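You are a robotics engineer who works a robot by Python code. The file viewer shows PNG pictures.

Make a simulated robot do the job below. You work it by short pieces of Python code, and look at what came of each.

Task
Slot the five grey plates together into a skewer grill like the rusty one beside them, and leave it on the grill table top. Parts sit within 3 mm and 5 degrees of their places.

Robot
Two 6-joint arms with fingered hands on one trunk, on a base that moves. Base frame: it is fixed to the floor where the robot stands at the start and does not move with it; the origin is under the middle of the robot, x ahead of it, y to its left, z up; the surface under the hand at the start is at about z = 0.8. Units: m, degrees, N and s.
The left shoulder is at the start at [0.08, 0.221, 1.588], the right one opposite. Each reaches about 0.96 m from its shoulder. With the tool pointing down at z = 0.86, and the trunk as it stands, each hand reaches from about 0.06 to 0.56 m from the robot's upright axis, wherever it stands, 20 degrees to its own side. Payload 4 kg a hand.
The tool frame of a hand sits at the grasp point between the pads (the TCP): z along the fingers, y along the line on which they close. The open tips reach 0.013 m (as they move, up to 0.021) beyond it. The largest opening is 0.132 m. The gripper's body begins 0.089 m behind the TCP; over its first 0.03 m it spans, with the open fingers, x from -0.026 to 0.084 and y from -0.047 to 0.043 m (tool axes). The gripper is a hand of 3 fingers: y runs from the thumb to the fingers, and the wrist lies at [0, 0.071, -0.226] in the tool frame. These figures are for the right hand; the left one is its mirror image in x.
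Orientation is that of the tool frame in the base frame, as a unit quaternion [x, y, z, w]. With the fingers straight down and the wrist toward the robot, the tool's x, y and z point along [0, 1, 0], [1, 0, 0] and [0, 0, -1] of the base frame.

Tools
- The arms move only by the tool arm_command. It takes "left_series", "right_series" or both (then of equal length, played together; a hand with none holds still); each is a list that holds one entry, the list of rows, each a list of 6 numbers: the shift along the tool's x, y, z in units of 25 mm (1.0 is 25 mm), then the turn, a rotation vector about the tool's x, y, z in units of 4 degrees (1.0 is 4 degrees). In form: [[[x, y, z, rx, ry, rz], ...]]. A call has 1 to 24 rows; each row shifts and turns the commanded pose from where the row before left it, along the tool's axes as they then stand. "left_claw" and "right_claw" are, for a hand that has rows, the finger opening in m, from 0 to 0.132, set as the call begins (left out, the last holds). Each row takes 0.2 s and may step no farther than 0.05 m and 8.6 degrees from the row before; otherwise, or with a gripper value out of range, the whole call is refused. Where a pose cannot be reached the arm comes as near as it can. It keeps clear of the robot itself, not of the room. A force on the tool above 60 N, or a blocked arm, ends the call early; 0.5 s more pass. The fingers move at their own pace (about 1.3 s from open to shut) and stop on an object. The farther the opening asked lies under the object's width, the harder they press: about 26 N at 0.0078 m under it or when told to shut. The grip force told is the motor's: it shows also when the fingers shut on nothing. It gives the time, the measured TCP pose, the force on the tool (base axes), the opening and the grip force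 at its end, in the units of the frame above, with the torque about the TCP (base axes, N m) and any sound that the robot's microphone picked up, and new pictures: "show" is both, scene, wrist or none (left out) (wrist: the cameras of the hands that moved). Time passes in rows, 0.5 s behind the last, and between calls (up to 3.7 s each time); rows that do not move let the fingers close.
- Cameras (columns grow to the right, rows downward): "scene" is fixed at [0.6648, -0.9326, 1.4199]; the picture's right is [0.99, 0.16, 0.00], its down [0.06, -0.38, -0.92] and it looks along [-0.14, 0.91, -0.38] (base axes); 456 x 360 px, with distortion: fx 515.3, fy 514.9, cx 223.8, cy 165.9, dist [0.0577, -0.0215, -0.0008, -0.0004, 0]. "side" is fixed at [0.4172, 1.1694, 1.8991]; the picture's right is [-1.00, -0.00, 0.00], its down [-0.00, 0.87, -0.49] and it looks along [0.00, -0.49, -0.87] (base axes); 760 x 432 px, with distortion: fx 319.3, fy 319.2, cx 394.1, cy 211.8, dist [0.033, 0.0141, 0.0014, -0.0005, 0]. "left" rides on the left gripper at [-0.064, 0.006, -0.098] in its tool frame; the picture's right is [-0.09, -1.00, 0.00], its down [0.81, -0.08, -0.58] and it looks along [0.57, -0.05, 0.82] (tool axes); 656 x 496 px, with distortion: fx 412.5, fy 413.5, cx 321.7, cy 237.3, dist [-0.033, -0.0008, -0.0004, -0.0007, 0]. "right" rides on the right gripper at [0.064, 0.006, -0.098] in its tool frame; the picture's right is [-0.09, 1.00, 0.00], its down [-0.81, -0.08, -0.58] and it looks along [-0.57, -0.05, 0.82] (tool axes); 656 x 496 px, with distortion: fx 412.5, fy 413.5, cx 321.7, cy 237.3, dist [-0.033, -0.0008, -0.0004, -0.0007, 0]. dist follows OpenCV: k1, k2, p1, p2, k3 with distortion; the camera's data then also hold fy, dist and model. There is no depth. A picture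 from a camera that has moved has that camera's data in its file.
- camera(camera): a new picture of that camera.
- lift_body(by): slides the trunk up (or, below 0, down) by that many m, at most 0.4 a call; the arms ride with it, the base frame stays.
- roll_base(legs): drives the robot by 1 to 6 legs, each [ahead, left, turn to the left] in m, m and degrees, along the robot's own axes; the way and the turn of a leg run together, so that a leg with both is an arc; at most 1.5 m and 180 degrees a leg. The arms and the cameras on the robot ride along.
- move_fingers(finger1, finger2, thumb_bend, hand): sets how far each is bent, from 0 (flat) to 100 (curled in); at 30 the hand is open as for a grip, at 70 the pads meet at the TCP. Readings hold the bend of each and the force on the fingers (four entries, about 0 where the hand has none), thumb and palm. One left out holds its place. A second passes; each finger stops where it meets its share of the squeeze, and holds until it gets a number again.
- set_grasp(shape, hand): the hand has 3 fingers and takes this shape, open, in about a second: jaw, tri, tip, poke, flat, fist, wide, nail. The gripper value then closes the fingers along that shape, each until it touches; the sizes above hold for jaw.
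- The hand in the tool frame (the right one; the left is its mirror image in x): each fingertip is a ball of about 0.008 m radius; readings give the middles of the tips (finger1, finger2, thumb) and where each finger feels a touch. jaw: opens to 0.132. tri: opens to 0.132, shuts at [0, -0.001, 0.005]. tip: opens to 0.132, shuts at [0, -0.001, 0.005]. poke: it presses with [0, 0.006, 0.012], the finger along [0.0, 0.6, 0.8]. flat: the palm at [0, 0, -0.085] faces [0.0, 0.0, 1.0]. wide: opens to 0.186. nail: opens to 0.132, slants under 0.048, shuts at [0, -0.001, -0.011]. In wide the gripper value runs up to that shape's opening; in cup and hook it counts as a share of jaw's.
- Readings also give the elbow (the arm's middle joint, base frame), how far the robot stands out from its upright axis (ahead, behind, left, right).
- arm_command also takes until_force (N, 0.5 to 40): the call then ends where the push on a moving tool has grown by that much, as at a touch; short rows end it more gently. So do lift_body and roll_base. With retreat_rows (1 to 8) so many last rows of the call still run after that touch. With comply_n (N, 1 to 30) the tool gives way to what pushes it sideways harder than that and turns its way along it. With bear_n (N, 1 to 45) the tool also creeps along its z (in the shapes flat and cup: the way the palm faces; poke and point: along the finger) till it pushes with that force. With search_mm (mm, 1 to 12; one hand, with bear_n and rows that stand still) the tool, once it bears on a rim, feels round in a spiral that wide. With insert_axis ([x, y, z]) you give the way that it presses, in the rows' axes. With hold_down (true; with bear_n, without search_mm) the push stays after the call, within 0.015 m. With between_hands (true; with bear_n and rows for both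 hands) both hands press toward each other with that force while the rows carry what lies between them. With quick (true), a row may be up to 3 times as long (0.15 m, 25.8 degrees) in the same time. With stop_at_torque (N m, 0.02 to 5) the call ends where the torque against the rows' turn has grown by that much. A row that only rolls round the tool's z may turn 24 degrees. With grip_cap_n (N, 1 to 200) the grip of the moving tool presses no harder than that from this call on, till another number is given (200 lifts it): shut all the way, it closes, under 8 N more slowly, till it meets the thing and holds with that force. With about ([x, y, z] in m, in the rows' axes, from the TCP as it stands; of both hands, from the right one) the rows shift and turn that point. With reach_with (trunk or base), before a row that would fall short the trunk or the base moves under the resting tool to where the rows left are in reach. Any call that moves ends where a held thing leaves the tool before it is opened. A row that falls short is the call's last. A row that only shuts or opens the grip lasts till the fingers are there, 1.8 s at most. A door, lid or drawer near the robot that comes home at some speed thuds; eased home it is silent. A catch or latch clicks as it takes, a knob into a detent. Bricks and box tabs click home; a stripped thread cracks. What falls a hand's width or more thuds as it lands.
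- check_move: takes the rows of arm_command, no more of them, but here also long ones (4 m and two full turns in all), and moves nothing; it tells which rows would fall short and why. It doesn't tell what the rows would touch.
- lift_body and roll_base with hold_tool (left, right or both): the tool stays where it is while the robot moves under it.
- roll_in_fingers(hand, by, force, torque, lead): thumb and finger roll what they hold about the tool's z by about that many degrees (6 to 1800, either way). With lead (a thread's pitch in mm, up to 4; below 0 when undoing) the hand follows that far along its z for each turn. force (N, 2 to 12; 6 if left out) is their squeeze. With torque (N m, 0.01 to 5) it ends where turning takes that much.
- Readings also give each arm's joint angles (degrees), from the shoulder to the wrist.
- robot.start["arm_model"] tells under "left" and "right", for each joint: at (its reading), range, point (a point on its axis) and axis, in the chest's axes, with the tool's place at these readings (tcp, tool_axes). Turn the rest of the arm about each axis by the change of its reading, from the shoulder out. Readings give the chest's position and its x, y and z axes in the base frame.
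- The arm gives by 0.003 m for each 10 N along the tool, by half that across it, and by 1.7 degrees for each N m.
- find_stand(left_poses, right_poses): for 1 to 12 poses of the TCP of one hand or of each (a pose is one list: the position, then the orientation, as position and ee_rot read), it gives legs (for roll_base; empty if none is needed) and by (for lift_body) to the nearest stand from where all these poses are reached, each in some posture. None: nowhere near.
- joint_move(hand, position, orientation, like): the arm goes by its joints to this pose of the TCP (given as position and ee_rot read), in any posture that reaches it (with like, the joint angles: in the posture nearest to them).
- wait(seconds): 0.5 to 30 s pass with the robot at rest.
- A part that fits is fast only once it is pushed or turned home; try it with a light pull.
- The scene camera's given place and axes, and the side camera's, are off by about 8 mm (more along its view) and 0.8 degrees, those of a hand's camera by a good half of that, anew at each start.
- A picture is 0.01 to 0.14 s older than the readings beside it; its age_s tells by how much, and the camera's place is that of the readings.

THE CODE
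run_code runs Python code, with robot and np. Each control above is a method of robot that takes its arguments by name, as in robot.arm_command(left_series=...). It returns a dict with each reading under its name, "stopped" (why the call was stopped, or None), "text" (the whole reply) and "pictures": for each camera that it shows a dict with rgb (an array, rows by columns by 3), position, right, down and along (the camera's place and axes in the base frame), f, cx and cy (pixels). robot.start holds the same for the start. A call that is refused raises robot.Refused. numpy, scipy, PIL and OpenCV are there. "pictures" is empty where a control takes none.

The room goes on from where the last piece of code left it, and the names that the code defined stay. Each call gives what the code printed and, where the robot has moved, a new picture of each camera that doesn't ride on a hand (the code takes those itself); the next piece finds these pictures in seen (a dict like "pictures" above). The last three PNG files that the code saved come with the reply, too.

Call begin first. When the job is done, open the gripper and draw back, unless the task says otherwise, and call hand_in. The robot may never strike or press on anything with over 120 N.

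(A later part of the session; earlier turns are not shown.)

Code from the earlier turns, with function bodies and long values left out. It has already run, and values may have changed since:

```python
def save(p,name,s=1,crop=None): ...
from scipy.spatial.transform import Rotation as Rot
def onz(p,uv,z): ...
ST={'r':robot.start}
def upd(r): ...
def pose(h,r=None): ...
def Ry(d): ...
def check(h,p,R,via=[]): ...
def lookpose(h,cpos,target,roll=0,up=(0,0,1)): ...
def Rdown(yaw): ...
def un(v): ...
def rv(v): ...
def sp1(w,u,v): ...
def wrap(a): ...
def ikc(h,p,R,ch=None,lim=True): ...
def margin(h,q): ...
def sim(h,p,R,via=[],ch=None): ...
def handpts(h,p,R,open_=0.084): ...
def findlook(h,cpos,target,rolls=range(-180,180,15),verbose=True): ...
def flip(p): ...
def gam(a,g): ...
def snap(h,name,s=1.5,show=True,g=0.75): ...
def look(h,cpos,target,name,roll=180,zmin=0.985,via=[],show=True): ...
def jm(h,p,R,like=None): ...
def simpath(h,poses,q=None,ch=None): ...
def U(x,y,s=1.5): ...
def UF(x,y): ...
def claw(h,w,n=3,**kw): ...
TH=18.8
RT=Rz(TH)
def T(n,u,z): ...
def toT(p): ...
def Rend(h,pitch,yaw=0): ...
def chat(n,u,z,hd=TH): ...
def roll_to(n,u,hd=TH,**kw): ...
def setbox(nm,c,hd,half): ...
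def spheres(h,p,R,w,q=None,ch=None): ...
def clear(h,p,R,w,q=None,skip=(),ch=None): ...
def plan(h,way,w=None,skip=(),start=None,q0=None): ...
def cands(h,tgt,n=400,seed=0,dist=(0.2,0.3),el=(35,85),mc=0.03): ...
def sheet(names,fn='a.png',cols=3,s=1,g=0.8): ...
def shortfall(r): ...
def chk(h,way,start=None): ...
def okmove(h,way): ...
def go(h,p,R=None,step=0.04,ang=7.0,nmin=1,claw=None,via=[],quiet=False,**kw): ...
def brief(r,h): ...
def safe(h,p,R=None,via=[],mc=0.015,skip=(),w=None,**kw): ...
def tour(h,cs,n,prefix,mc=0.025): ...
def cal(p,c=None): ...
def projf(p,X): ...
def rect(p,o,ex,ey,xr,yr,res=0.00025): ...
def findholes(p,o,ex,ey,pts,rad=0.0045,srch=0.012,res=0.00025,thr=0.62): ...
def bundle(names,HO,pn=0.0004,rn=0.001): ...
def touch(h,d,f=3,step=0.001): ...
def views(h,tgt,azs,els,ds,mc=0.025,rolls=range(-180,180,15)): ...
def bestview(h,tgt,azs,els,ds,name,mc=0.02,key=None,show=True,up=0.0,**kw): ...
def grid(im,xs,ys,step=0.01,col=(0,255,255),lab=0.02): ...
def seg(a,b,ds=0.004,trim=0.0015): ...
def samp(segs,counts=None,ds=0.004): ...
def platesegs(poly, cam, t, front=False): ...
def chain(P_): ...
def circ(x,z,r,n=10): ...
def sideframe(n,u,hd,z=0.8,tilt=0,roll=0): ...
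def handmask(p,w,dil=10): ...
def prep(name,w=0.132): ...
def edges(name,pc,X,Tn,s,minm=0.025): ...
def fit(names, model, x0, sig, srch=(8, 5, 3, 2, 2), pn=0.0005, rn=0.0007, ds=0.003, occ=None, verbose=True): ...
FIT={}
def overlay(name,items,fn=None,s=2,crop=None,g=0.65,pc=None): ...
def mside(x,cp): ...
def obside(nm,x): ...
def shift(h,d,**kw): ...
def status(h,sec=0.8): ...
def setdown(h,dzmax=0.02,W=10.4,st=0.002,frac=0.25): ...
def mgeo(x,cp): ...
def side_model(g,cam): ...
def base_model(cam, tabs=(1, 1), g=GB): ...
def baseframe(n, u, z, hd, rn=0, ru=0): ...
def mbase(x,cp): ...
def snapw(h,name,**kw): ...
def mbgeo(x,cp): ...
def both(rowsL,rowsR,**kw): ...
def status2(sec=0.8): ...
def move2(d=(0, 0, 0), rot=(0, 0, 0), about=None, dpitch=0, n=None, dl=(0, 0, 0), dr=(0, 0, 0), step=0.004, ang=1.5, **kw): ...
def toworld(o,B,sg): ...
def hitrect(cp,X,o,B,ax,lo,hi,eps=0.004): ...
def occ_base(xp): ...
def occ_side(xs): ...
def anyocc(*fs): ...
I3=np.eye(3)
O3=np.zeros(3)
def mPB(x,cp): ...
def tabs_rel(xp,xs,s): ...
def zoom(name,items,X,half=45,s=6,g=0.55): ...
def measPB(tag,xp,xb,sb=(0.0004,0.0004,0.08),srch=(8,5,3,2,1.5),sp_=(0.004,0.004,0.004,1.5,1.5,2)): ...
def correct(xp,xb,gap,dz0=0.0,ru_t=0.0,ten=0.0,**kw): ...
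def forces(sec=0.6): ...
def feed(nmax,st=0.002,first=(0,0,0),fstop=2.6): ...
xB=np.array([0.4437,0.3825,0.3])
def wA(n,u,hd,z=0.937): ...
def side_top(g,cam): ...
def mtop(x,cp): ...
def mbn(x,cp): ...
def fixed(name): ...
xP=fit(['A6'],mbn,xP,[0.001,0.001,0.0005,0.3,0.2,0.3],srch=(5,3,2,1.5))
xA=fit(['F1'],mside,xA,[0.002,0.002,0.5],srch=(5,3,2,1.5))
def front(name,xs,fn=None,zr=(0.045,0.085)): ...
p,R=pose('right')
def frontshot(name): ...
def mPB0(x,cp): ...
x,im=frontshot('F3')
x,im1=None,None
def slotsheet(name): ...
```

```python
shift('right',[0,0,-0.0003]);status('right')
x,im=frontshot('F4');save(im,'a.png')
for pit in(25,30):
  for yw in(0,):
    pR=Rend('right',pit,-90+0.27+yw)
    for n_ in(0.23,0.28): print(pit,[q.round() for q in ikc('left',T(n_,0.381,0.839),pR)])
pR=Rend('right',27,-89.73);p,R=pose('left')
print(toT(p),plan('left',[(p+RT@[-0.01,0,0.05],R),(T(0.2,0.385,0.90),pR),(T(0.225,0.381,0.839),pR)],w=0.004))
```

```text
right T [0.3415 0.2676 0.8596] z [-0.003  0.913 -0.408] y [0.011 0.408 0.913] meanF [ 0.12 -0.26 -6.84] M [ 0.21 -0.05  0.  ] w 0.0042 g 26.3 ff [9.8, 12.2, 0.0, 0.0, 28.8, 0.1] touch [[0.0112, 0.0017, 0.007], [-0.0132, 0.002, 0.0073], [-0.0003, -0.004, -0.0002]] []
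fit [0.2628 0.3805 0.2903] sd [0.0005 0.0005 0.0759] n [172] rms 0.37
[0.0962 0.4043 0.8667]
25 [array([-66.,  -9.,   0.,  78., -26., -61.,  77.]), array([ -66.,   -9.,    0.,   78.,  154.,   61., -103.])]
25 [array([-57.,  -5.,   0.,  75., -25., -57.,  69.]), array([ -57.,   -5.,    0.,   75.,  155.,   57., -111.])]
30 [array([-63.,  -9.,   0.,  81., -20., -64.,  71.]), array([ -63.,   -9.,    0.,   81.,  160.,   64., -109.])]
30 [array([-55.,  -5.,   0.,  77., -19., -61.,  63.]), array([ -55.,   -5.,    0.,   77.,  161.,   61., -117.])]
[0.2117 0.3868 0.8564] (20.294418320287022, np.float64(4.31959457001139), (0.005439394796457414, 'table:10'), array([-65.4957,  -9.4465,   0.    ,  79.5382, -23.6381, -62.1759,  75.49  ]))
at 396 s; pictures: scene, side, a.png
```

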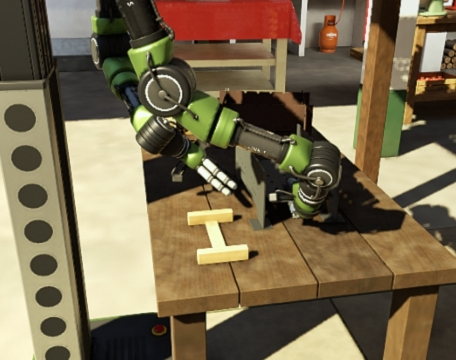

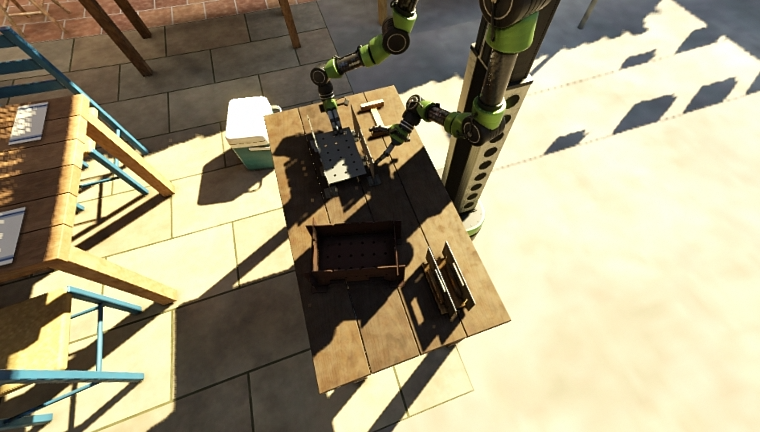

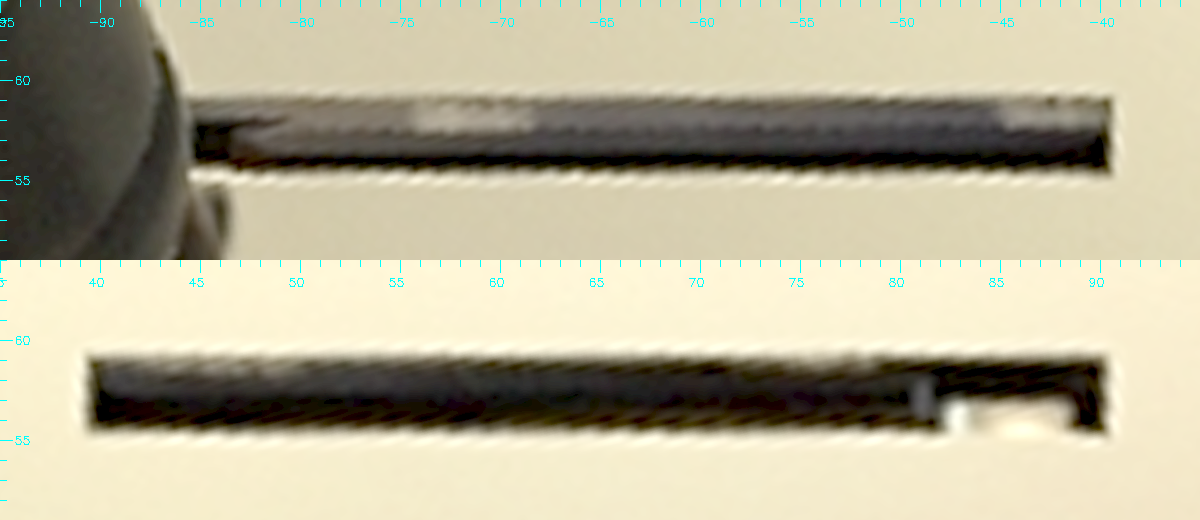

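```python
shift('right',[0,0,0.0006]);status('right')
x,im=frontshot('F5');upd(robot.wait(seconds=2));x,im2=frontshot('F6');save(np.vstack([im,im2]),'a.png')
```

```text
right T [0.3415 0.2676 0.8596] z [-0.003  0.913 -0.408] y [0.011 0.408 0.913] meanF [ 0.04 -0.35 -6.62] M [ 0.21 -0.07  0.03] w 0.0042 g 25.9 ff [9.8, 12.3, 0.0, 0.0, 28.7, 0.0] touch [[0.0117, 0.0021, 0.0072], [-0.0129, 0.002, 0.0081], [-0.0001, -0.0047, -0.0001]] []
fit [0.2628 0.3805 0.2925] sd [0.0005 0.0005 0.0764] n [174] rms 0.38
[0.0962 0.4043 0.8667]
fit [0.2628 0.3805 0.2825] sd [0.0005 0.0005 0.0762] n [173] rms 0.38
[0.0962 0.4043 0.8667]
at 399 s; pictures: scene, side, a.png
```

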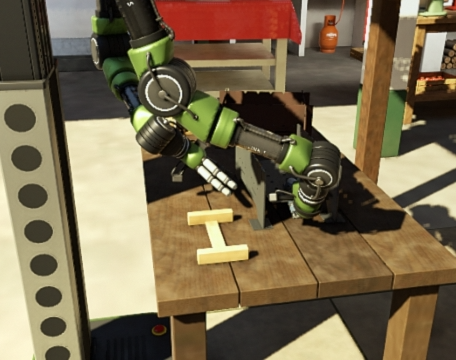

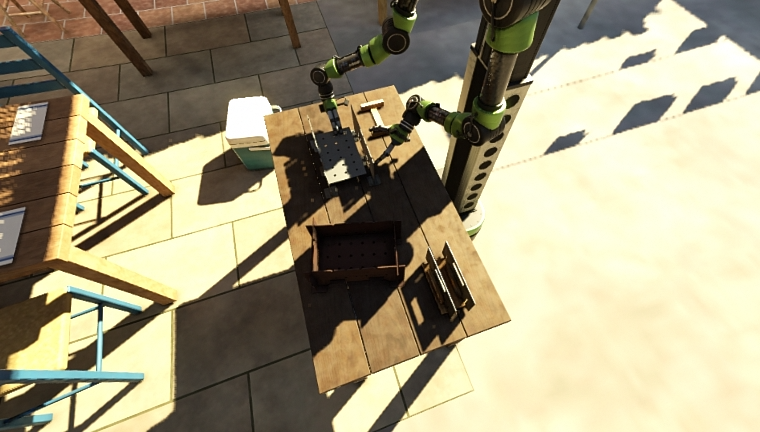

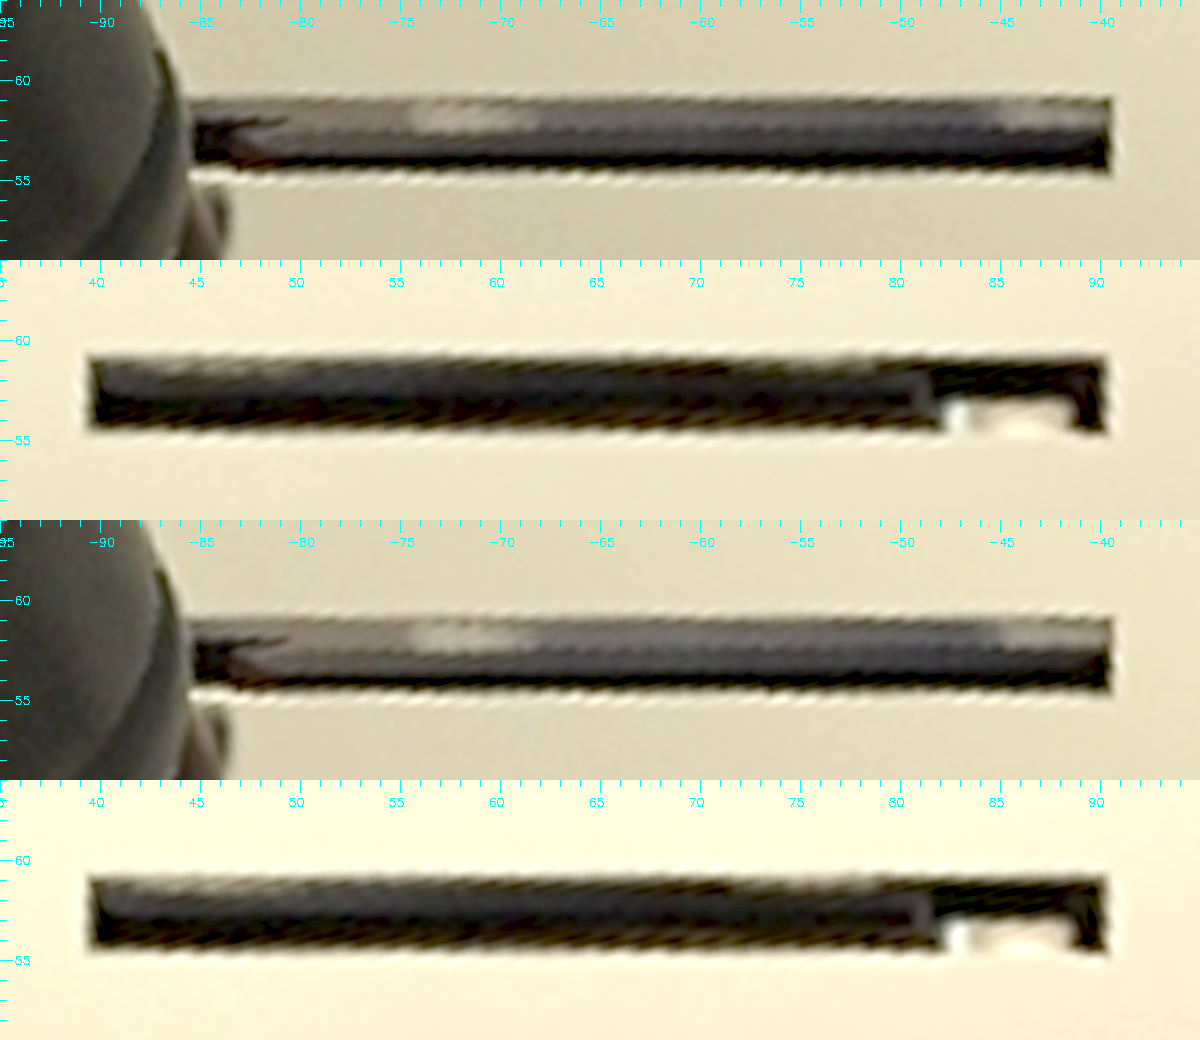

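```python
shift('right',[0,0,0.0004]);status('right');print(ST['r']['right_joint angles'])
x,im=frontshot('F7');save(im,'a.png')
```

```text
right T [0.3421 0.2676 0.8602] z [-0.005  0.912 -0.409] y [0.016 0.409 0.912] meanF [ 0.21 -0.06 -7.27] M [ 0.17 -0.04  0.02] w 0.0042 g 26.4 ff [10.4, 10.9, 0.0, 0.0, 28.7, 0.0] touch [[0.0111, 0.002, 0.006], [-0.0113, 0.0018, 0.0071], [0.0004, -0.0044, 0.0001]] []
[15.2, 11.2, 0.0, 58.5, 25.3, -78.8, -111.9]
fit [0.2628 0.3805 0.282 ] sd [0.0005 0.0005 0.0758] n [173] rms 0.41
[0.0962 0.4043 0.8667]
at 400 s; pictures: scene, side, a.png
```

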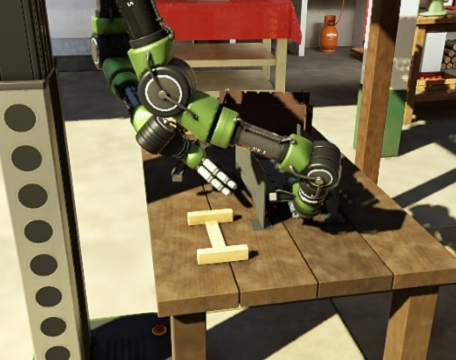

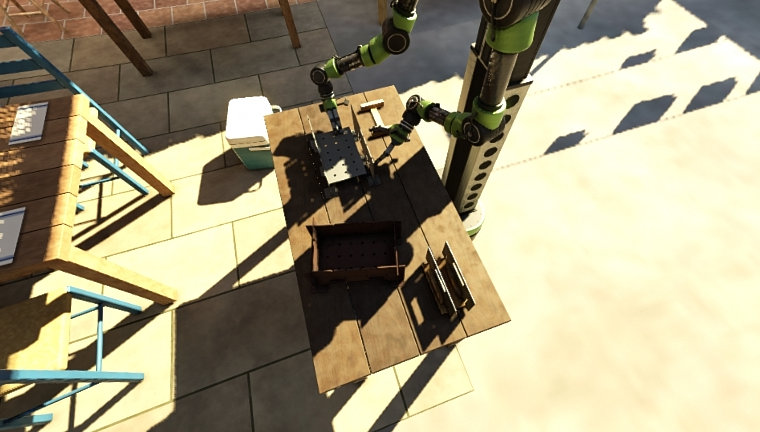

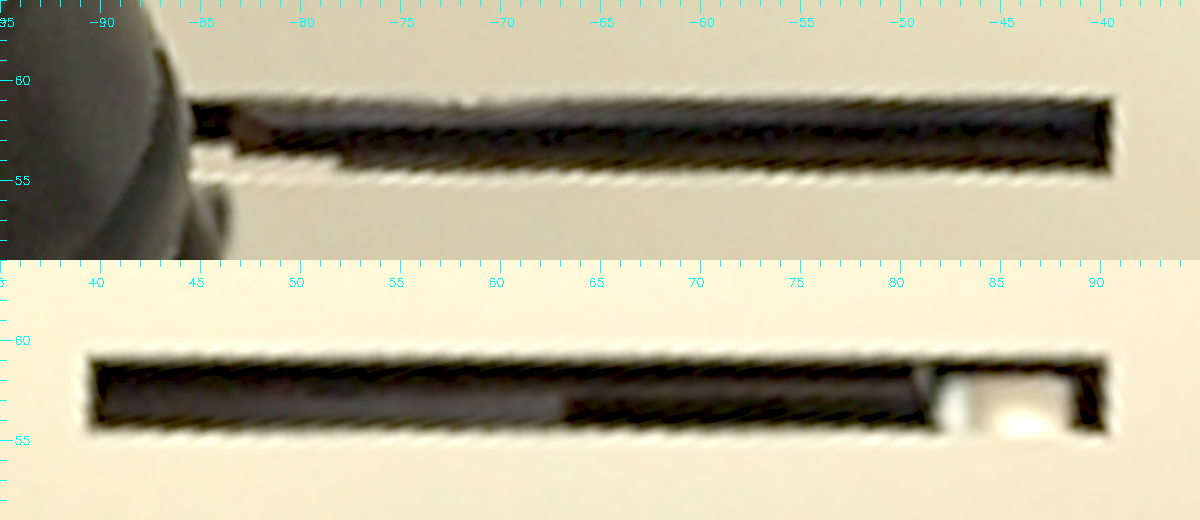

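```python
pR=Rend('right',27,-89.73);p,R=pose('left')
safe('left',p+RT@[-0.01,0,0.045],R,mc=0.005,quiet=True);claw('left',0.004,8)
safe('left',T(0.225,0.381,0.843),pR,via=[(T(0.2,0.385,0.90),pR)],mc=0.003,step=0.015)
go('left',T(0.238,0.381,0.838),pR,step=0.003,until_force=3)
forces()
snapw('left','G1',show=False);x=fit(['G1'],mside,xA,[0.001,0.001,0.3],srch=(4,3,2,1.5));overlay('G1',[(mside,x)],'a.png',s=1.5);
```

```text
left T [0.227  0.3798 0.844 ] z [ 0.891  0.008 -0.453] y [0.453 0.007 0.891] F [ 0.2  0.8 -0.1] M [-0.    0.02  0.  ] w 0.0041 g 0.2 q [-66, -9, 80, -24, -63, 76] 
   right_touch [[0.0113, 0.0018, 0.007], [-0.0119, 0.0026, 0.0068], [0.0, -0.0038, -0.0001]]
   err [ 2.3 -0.5  1. ] [-0.13 -0.09  0.33]
left T [0.2372 0.3811 0.837 ] z [ 0.89   0.    -0.456] y [0.456 0.002 0.89 ] F [0.6 0.1 0.3] M [-0.   -0.03  0.03] w 0.0041 g 0.0 q [-64, -8, 78, -24, -61, 74] 
   right_touch [[0.0116, 0.0023, 0.0067], [-0.0124, 0.0023, 0.0071], [-0.0004, -0.0043, -0.0006]]
   err [-0.8 -0.2 -1. ] [-0.11  0.07 -0.22]
L [0.2372 0.3808 0.837 ] [-0.1 -0.3 -0.2] R [0.3421 0.2676 0.8601] [ 0.4  0.2 -7.6] sum [ 0.3 -0.1 -7.8]
fit [0.2619 0.3817 0.2013] sd [0.0005 0.0005 0.075 ] n [119] rms 0.38
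at 414 s; pictures: scene, side, a.png
```

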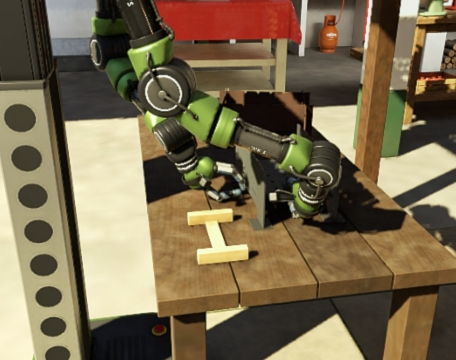

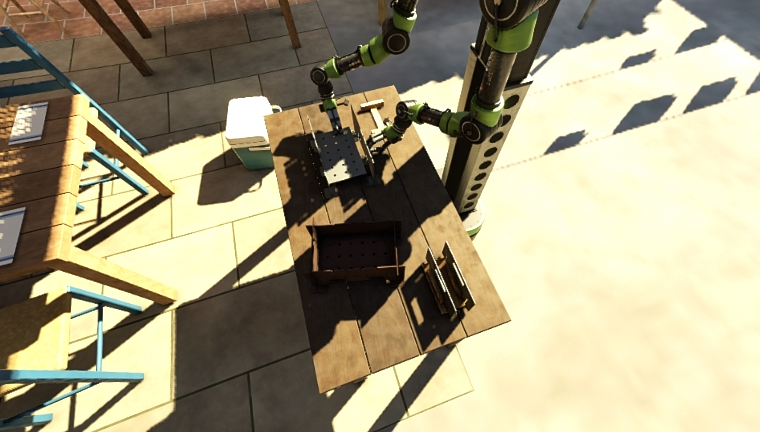

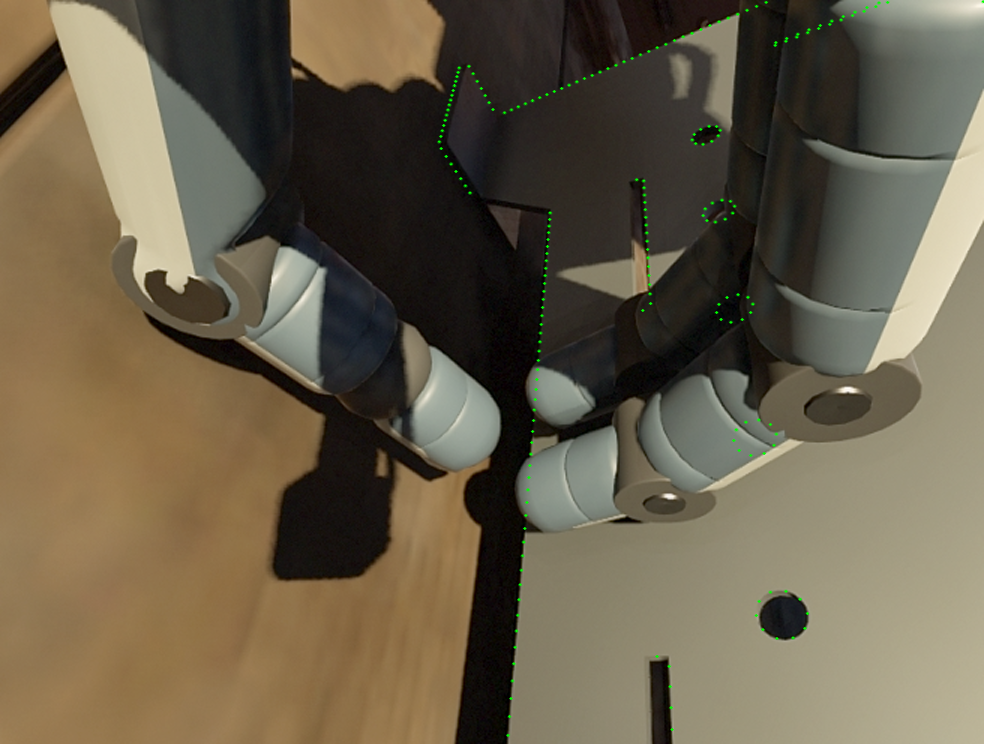

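```python
def push(nmax,st=0.002,fl=6.5,fr=2.2):
    for i in range(nmax):
        shift('left',[st,0,0],step=0.001);forces(0.5);r=ST['r']
        FL,FR=np.array(r['left_mean force'])@RT,np.array(r['right_mean force'])@RT
        print('      ',r['left_finger forces'],r.get('left_touch'),(np.array(r['right_ft_torque'])@RT).round(2))
        if FL[0]<-fl or abs(FR[0])>fr: break
push(9)
snapw('left','G2',show=False);x=fit(['G2'],mside,xA+[toT(pose('left')[0])[0]-0.2425,0,0],[0.003,0.002,1],srch=(8,5,3,2,1.5));overlay('G2',[(mside,x)],'a.png',s=1.5);
```

```text
L [0.2397 0.3804 0.8376] [ 0.1 -0.   0.3] R [0.3421 0.2676 0.8601] [ 0.1 -0.  -7.6] sum [ 0.2 -0.  -7.3]
       [0.1, 0.0, 0.0, 0.0, 0.0, 0.0] None [0.19 0.01 0.  ]
L [0.2418 0.3812 0.8383] [ 0.1  0.5 -0.4] R [0.3421 0.2676 0.8601] [ 0.2  0.  -7.4] sum [ 0.4  0.5 -7.8]
       [0.0, 0.0, 0.0, 0.0, 0.1, 0.0] None [ 0.17 -0.04  0.03]
L [0.244  0.3818 0.8376] [-0.7 -0.1  0.3] R [0.342  0.2677 0.8601] [ 0.3  0.3 -7.8] sum [-0.4  0.1 -7.5]
       [0.2, 0.3, 0.1, 0.0, 0.0, 0.0] None [ 0.18 -0.01  0.  ]
L [0.2446 0.3812 0.8371] [-3.2 -0.5  1.1] R [0.342  0.2677 0.8602] [ 0.9  0.4 -7.5] sum [-2.3 -0.1 -6.4]
       [1.7, 1.8, 0.0, 0.0, 0.0, 0.1] [[-0.0127, 0.011, 0.0117], [0.0123, 0.0125, 0.0116], None] [0.2  0.01 0.  ]
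L [0.2465 0.3803 0.838 ] [-3.3  0.1 -0.4] R [0.342  0.2677 0.8602] [ 0.7 -0.2 -7.4] sum [-2.6 -0.1 -7.7]
       [2.0, 1.1, 0.1, 0.1, 0.0, 0.0] [[-0.0113, 0.0145, 0.0139], [0.0116, 0.0138, 0.0124], None] [ 0.18  0.03 -0.02]
L [0.2496 0.3809 0.8378] [-3.7  0.1  0.3] R [0.342  0.2677 0.8602] [ 0.3 -0.1 -7.8] sum [-3.4 -0.  -7.5]
       [1.5, 1.7, 0.1, 0.0, 0.1, 0.0] [[-0.0114, 0.0128, 0.0125], [0.0116, 0.0129, 0.0123], None] [ 0.21 -0.02  0.  ]
L [0.2512 0.3799 0.8384] [-3.   0.2  0. ] R [0.342  0.2677 0.8602] [ 0.3  0.  -7.4] sum [-2.7  0.2 -7.4]
       [1.7, 1.0, 0.0, 0.0, 0.0, 0.0] [[-0.0115, 0.014, 0.0116], [0.012, 0.0125, 0.0119], None] [ 0.2  -0.01  0.01]
L [0.2532 0.3801 0.8386] [-3.8  0.   0.6] R [0.342  0.2677 0.8602] [ 0.3  0.4 -7.7] sum [-3.5  0.4 -7.1]
       [0.8, 2.3, 0.0, 0.1, 0.0, 0.1] [[-0.0115, 0.0129, 0.0117], [0.012, 0.0132, 0.0121], None] [ 0.17 -0.02 -0.01]
L [0.2554 0.3802 0.8395] [-4.1 -0.5  1. ] R [0.3419 0.2677 0.8601] [ 0.7  0.2 -8.1] sum [-3.3 -0.2 -7.1]
       [1.4, 3.0, 0.0, 0.0, 0.1, 0.1] [[-0.0119, 0.0137, 0.0121], [0.0122, 0.0111, 0.0129], None] [ 0.17  0.04 -0.01]
fit [0.2737 0.381  0.0117] sd [0.0005 0.0005 0.0716] n [129] rms 0.39
at 426 s; pictures: scene, side, a.png
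```

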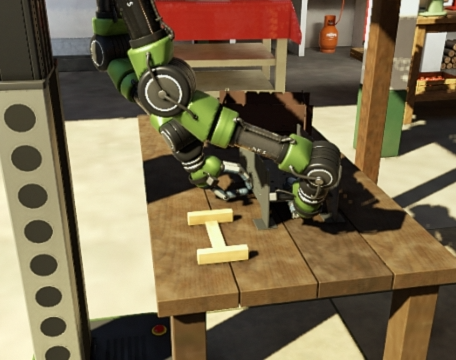

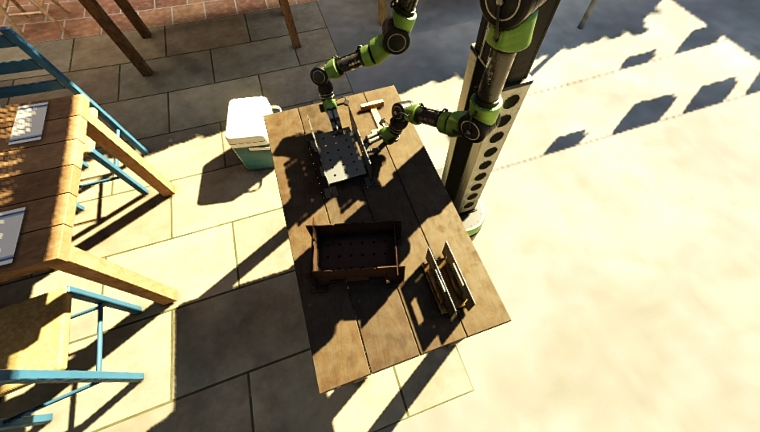

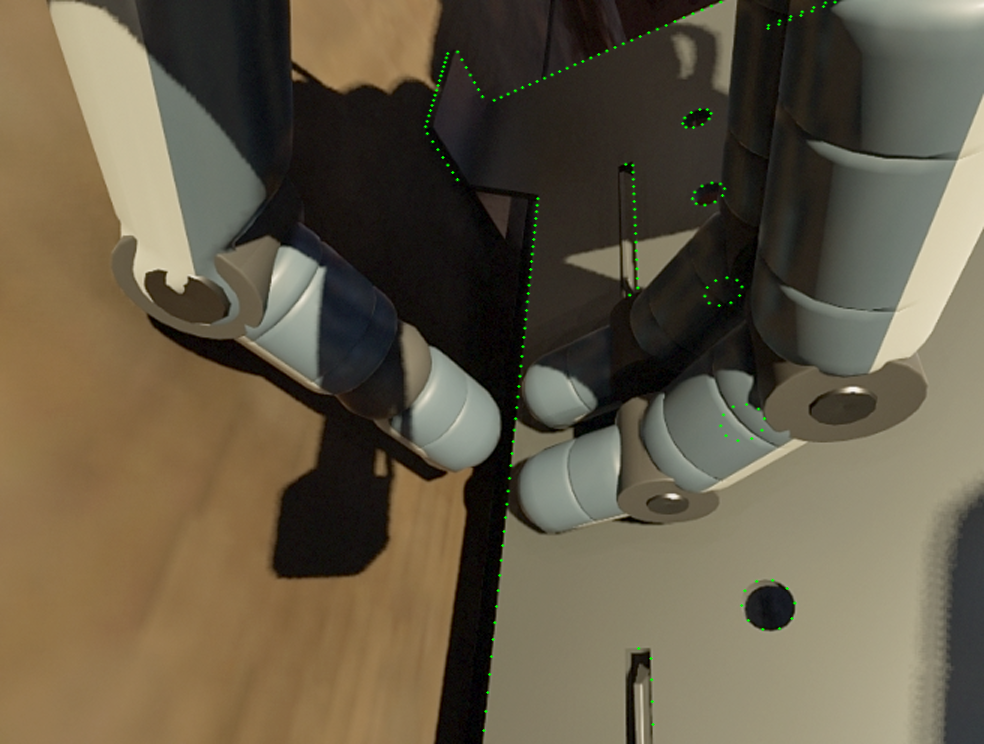

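```python
push(9,fl=6.8,fr=2.5)
snapw('left','G3',show=False);x=fit(['G3'],mside,[toT(pose('left')[0])[0]+0.018,0.381,0.2],[0.003,0.002,1],srch=(8,5,3,2,1.5));overlay('G3',[(mside,x)],'a.png',s=1.5);snapw('right','G3r');
```

```text
L [0.2574 0.3809 0.8375] [-5.1  0.1 -0.1] R [0.3421 0.2677 0.86  ] [ 1.2  0.5 -8.2] sum [-3.9  0.6 -8.2]
       [2.1, 2.2, 0.0, 0.0, 0.0, 0.0] [[-0.0107, 0.0127, 0.0121], [0.0117, 0.0131, 0.0113], None] [ 0.21 -0.02 -0.01]
L [0.2589 0.381  0.8372] [-3.5  0.4 -0.7] R [0.3421 0.2677 0.86  ] [ 0.7  0.4 -8.3] sum [-2.8  0.8 -9.1]
       [1.6, 2.1, 0.0, 0.0, 0.0, 0.0] [[-0.0111, 0.0145, 0.0122], [0.0122, 0.0146, 0.012], None] [ 0.21 -0.01  0.02]
L [0.2606 0.3798 0.8381] [-4.   0.2  0.7] R [0.3421 0.2677 0.86  ] [ 1.1  0.2 -8.7] sum [-2.9  0.4 -8. ]
       [0.6, 3.4, 0.0, 0.0, 0.0, 0.0] [[-0.0108, 0.0143, 0.0118], [0.0117, 0.0143, 0.013], None] [ 0.15 -0.02  0.  ]
L [0.264  0.3801 0.8395] [-3.4 -1.1 -0.6] R [0.3421 0.2676 0.86  ] [ 1.1  0.3 -7.8] sum [-2.3 -0.8 -8.4]
       [0.9, 2.4, 0.1, 0.1, 0.1, 0.0] [[-0.0111, 0.0126, 0.0112], [0.0125, 0.0127, 0.0108], None] [ 0.19 -0.01  0.  ]
L [0.2643 0.3799 0.8386] [-4.1 -0.2  0.3] R [0.3421 0.2676 0.86  ] [ 0.9  0.3 -8.2] sum [-3.1  0.  -8. ]
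       [0.0, 3.5, 0.1, 0.0, 0.0, 0.1] [None, [0.0116, 0.0129, 0.0126], None] [ 0.2  -0.01  0.01]
L [0.2665 0.3814 0.8386] [-7.6 -1.9  1.7] R [0.342  0.2677 0.86  ] [ 2.3  0.7 -8.7] sum [-5.4 -1.2 -7. ]
       [1.4, 6.4, 0.0, 0.0, 0.1, 0.1] [[-0.0112, 0.0125, 0.0114], [0.0114, 0.0125, 0.0126], None] [ 0.2  -0.    0.01]
fit [0.2852 0.3804 0.9891] sd [0.0005 0.0005 0.0727] n [123] rms 0.34
at 434 s; pictures: scene, side, a.png, G3r.png
```

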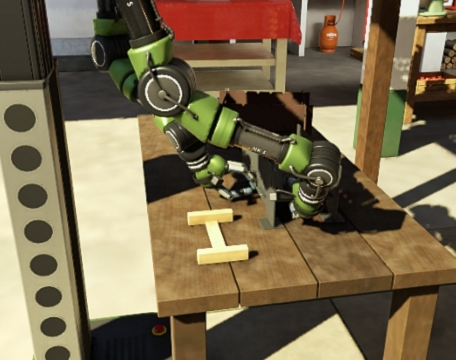

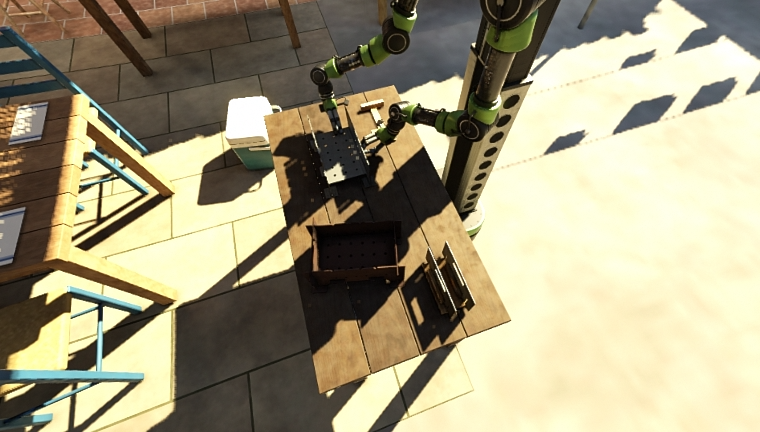

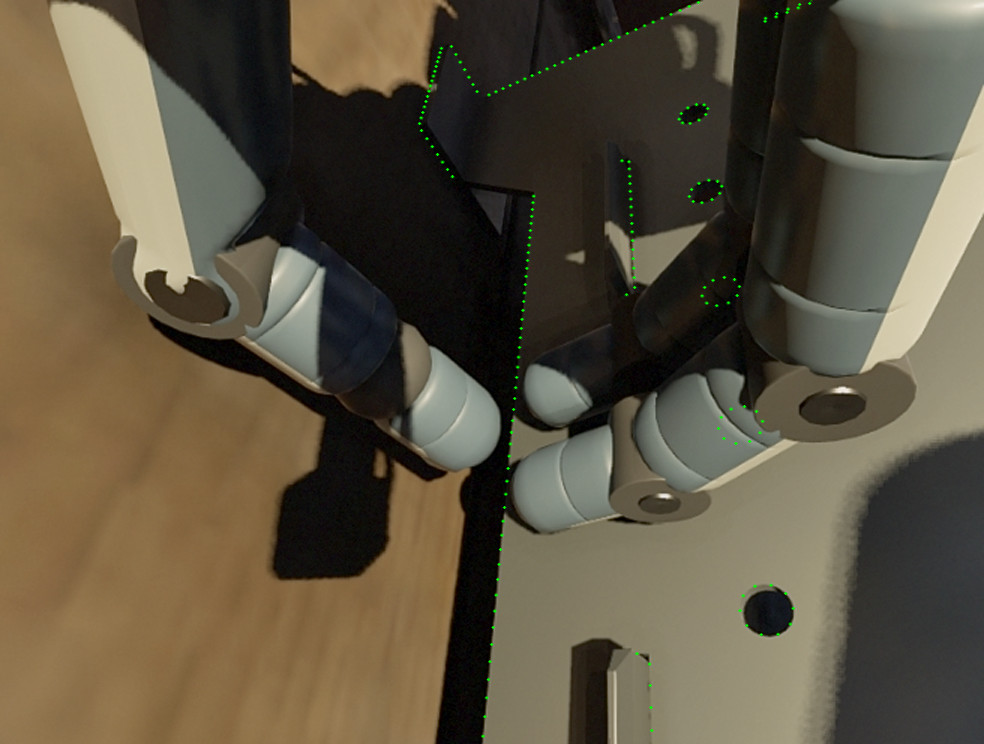

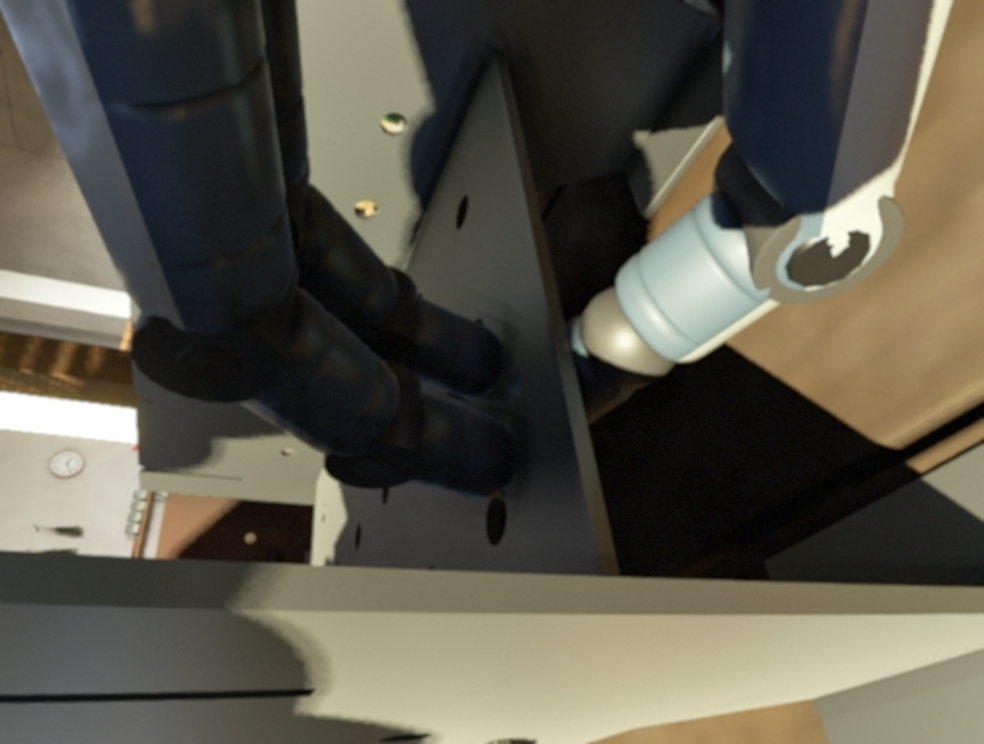

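```python
xA=x.copy();obside('A',xA)
shift('left',[-0.022,0,0.003],step=0.004)
shift('left',[0,0.117,0],step=0.012)
go('left',T(0.261,0.498,0.839),pR,step=0.003,until_force=3)
push(6,st=0.0015,fl=4.8,fr=2.5)
snapw('left','G4',show=False);x=fit(['G4'],mside,[0.286,0.3808,0.3],[0.003,0.002,1],srch=(8,5,3,2,1.5));overlay('G4',[(mside,x)],'a.png',s=1.5);
```

```text
left T [0.2607 0.498  0.8387] z [ 0.891  0.003 -0.453] y [ 0.453 -0.007  0.891] F [-0.4 -0.5  1.2] M [-0.04 -0.05  0.01] w 0.0045 g 0.1 q [-44, -20, 88, -20, -53, 54] 
   right_touch [[0.0117, 0.0017, 0.0069], [-0.0125, 0.0012, 0.0077], [0.0005, -0.004, -0.0002]]
   err [-0.3 -0.1 -0.3] [ 0.41  0.09 -0.29]
L [0.2628 0.4985 0.8392] [ 0.1 -0.   0.2] R [0.3421 0.2677 0.86  ] [ 0.2 -0.8 -7.8] sum [ 0.3 -0.8 -7.6]
       [0.0, 0.0, 0.0, 0.0, 0.0, 0.0] None [ 0.16  0.01 -0.02]
L [0.2632 0.4976 0.8392] [-0.3 -0.2  0.2] R [0.342  0.2678 0.86  ] [ 0.4 -0.3 -7.8] sum [ 0.1 -0.5 -7.6]
       [0.0, 0.4, 0.0, 0.1, 0.0, 0.0] [None, [0.0126, 0.0146, 0.012], None] [ 0.22 -0.01  0.01]
L [0.2642 0.4965 0.838 ] [-1.5  0.4  0.4] R [0.342  0.2678 0.8601] [ 0.9 -0.6 -8.3] sum [-0.6 -0.2 -7.9]
       [0.7, 1.0, 0.1, 0.1, 0.0, 0.1] [[-0.0114, 0.0135, 0.0115], [0.012, 0.0128, 0.0124], None] [ 0.16 -0.03  0.01]
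L [0.2654 0.4975 0.8382] [-3.7 -1.   0.1] R [0.342  0.2678 0.8601] [ 0.7 -0.3 -8.6] sum [-3.  -1.3 -8.4]
       [1.3, 2.5, 0.0, 0.1, 0.0, 0.1] [[-0.0107, 0.0124, 0.0121], [0.0124, 0.0131, 0.0121], None] [0.2  0.01 0.  ]
L [0.2663 0.4985 0.8399] [-3.6 -1.3 -0.9] R [0.3419 0.2678 0.8601] [ 0.6 -0.3 -8.7] sum [-3.  -1.6 -9.6]
       [1.6, 1.9, 0.0, 0.0, 0.1, 0.1] [[-0.0112, 0.015, 0.0116], [0.0116, 0.0141, 0.0116], None] [ 0.21 -0.02  0.03]
L [0.2669 0.4984 0.8387] [-5.  -0.1  0.5] R [0.3419 0.2678 0.8601] [ 1.4 -0.2 -9. ] sum [-3.6 -0.3 -8.5]
       [2.1, 3.2, 0.1, 0.0, 0.1, 0.0] [[-0.012, 0.0121, 0.0121], [0.012, 0.0145, 0.0124], None] [ 0.2  -0.    0.01]
fit [0.2861 0.3814 0.1511] sd [0.0007 0.0005 0.1832] n [42] rms 0.3
at 447 s; pictures: scene, side, a.png
```

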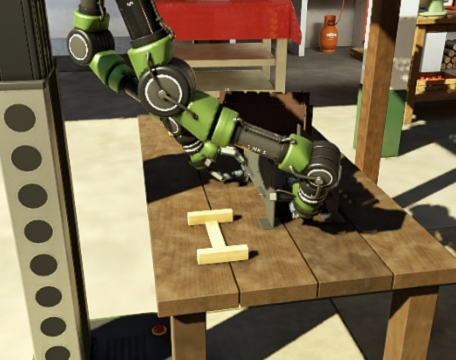

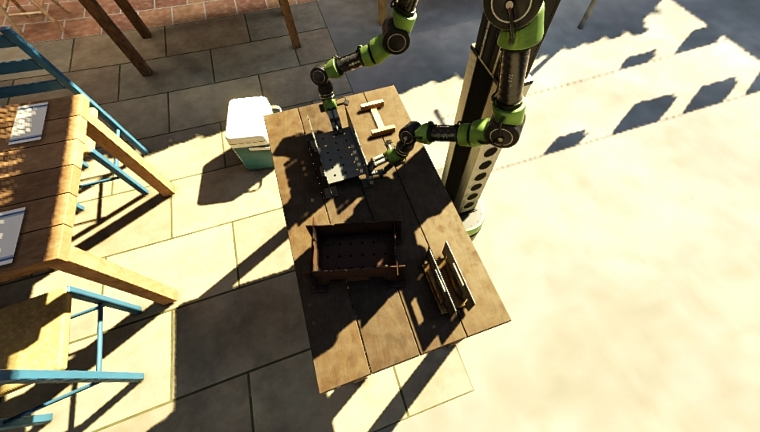

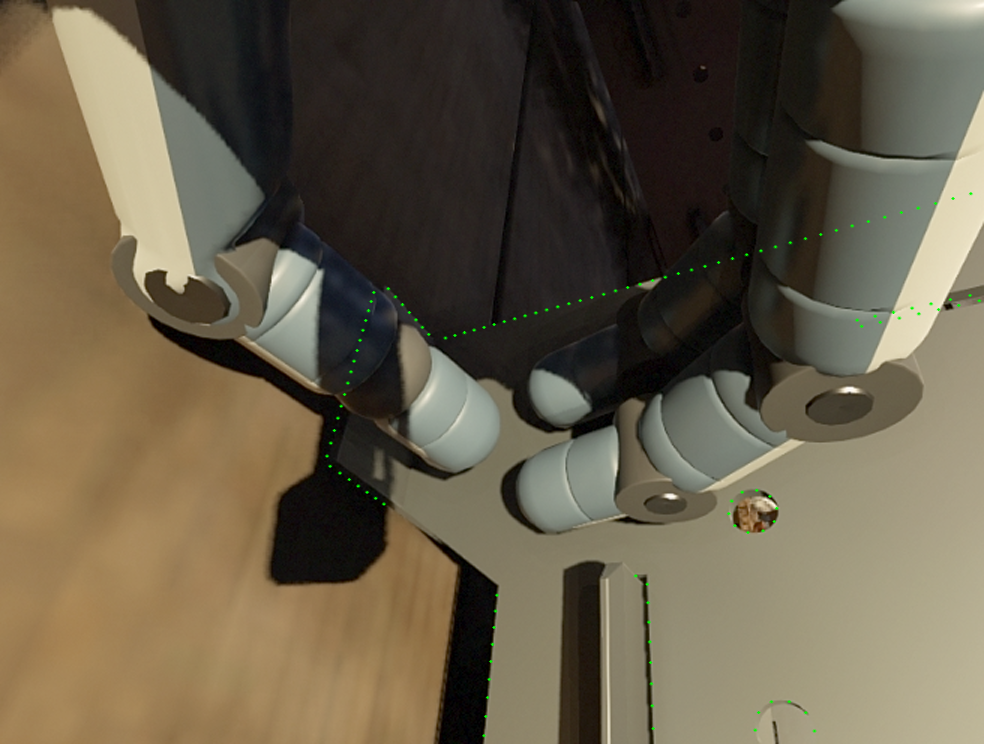

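```python
xA=np.array([0.2861,0.3812,0.2]);obside('A',xA)
shift('left',[-0.035,0,0.01],step=0.006)
safe('left',T(0.2,0.5,0.98),pR,mc=0.005,quiet=True)
for i in range(8):
    shift('right',[0,0,-0.0007]);r=status('right',0.5)
    if r['right_mean force'][2]>-1.5: break
claw('right',0.02,7);status('right')
p,R=pose('right')
go('right',p+RT@[0,-0.04,0.001],Rend('right',30),step=0.004,ang=2,until_force=3)
safe('right',T(0.33,0.12,0.96),Rend('right',45),mc=0.004,via=[(T(0.34,0.19,0.875),Rend('right',35))],step=0.015,quiet=True)
claw('right',0.132,7);snapw('right','H1');
```

```text
right T [0.3421 0.2679 0.8601] z [-0.003  0.913 -0.407] y [0.014 0.407 0.913] meanF [-0.27 -0.85 -8.17] M [ 0.22 -0.01  0.01] w 0.0042 g 26.1 ff [10.5, 10.8, 0.0, 0.0, 29.7, 0.1] touch [[0.0109, 0.0027, 0.0064], [-0.012, 0.0022, 0.0063], [-0.0003, -0.0036, -0.0001]] []
right T [0.342  0.2679 0.86  ] z [-0.003  0.913 -0.407] y [0.014 0.407 0.913] meanF [ 0.14 -0.88 -7.69] M [ 0.21 -0.05 -0.01] w 0.0042 g 26.2 ff [10.9, 11.1, 0.0, 0.0, 29.4, 0.1] touch [[0.0112, 0.002, 0.0076], [-0.0115, 0.0016, 0.007], [-0.0001, -0.0052, 0.0006]] []
right T [0.342  0.2678 0.8599] z [-0.006  0.913 -0.407] y [0.013 0.407 0.913] meanF [ 0.01 -1.07 -3.16] M [ 0.23 -0.03  0.  ] w 0.0042 g 25.8 ff [12.6, 12.7, 0.0, 0.0, 28.2, 0.1] touch [[0.0111, 0.0027, 0.0077], [-0.0123, 0.0014, 0.0084], [0.0006, -0.0033, -0.0008]] []
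right T [0.341  0.2684 0.8598] z [-0.004  0.913 -0.407] y [0.012 0.407 0.913] meanF [-0.2  -2.04 -3.25] M [ 0.27 -0.02  0.  ] w 0.0043 g 26.0 ff [12.8, 13.1, 0.0, 0.1, 28.9, 0.1] touch [[0.0111, 0.0024, 0.0081], [-0.0118, 0.0033, 0.0075], [0.0004, -0.0045, 0.0]] []
right T [0.3429 0.2678 0.8602] z [-0.006  0.914 -0.406] y [0.013 0.406 0.914] meanF [-0.36 -0.85 -0.19] M [ 0.26 -0.02 -0.03] w 0.0043 g 26.1 ff [13.5, 13.9, 0.0, 0.0, 27.5, 0.0] touch [[0.0108, 0.0034, 0.0072], [-0.0118, 0.0034, 0.0084], [0.0005, -0.0045, 0.0002]] []
right T [0.3427 0.2679 0.8599] z [-0.006  0.914 -0.406] y [0.013 0.406 0.914] meanF [-0.22  0.07  0.09] M [-0.    0.02  0.02] w 0.0197 g 0.0 ff [0.1, 0.1, 0.0, 0.0, 0.0, 0.0] touch None []
right T [0.3421 0.229  0.8589] z [ 0.006  0.867 -0.498] y [-0.001  0.498  0.867] F [0.1 0.1 0. ] M [-0.02 -0.03  0.02] w 0.0197 g 0.0 q [18, 11, 62, 19, -79, -113] 
   err [-0.9  0.8 -2. ] [ 0.22 -0.15 -0.3 ]
at 467 s; pictures: scene, side, H1.png
```

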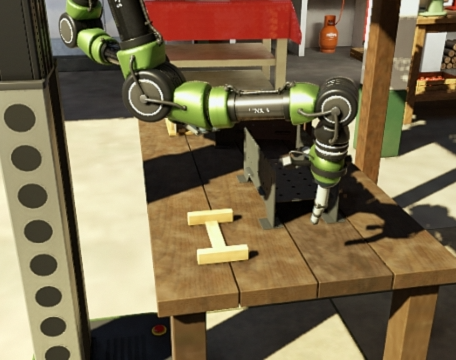

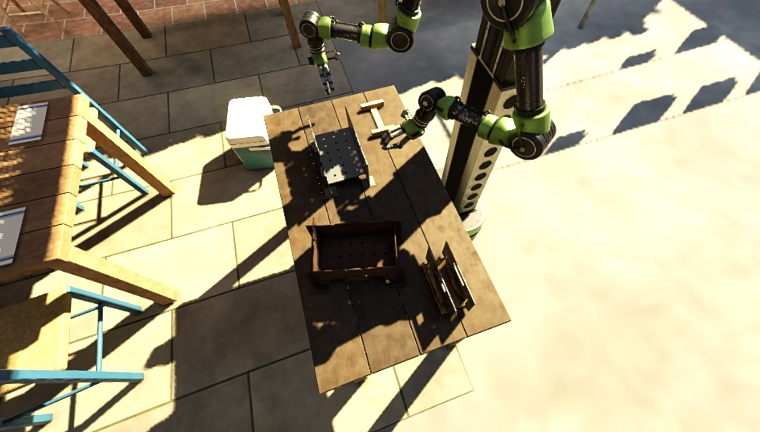

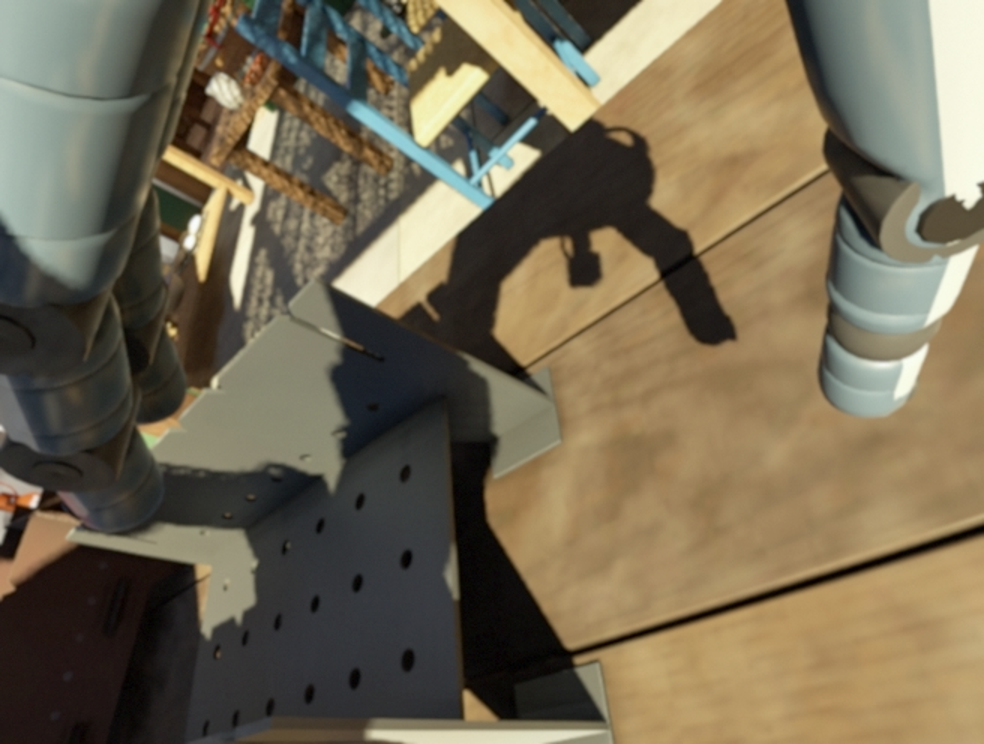

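```python
setbox('base',T(0.365,0.3815,0.857),TH,(0.096,0.131,0.002))
safe('left',T(0.15,0.6,1.03),Rend('right',50,-80),claw=0.132,quiet=True)
eC=T(0.125,1.02,0.87)
bestview('left',eC,[TH+200,TH+215,TH+230],[20,30,40],[0.22,0.26],'E1',key=lambda v:v[3][1]+0.5*np.degrees(Rot.from_matrix(v[1]@pose('left')[1].T).magnitude()))
for uv in[(246,416),(702,422),(275,483),(666,488)]: print([toT(onz(cal('L1'),U(984-1-uv[0],744-1-uv[1]),z)) for z in(0.915,0.925)])
```

```text
E1 no view among 193
[array([0.124 , 0.9067, 0.915 ]), array([0.1092, 0.9125, 0.925 ])]
[array([0.1233, 1.1286, 0.915 ]), array([0.1085, 1.1213, 0.925 ])]
[array([0.19  , 0.9067, 0.915 ]), array([0.1713, 0.9125, 0.925 ])]
[array([0.1913, 1.1296, 0.915 ]), array([0.1725, 1.1222, 0.925 ])]
at 469 s; pictures: scene, side
```

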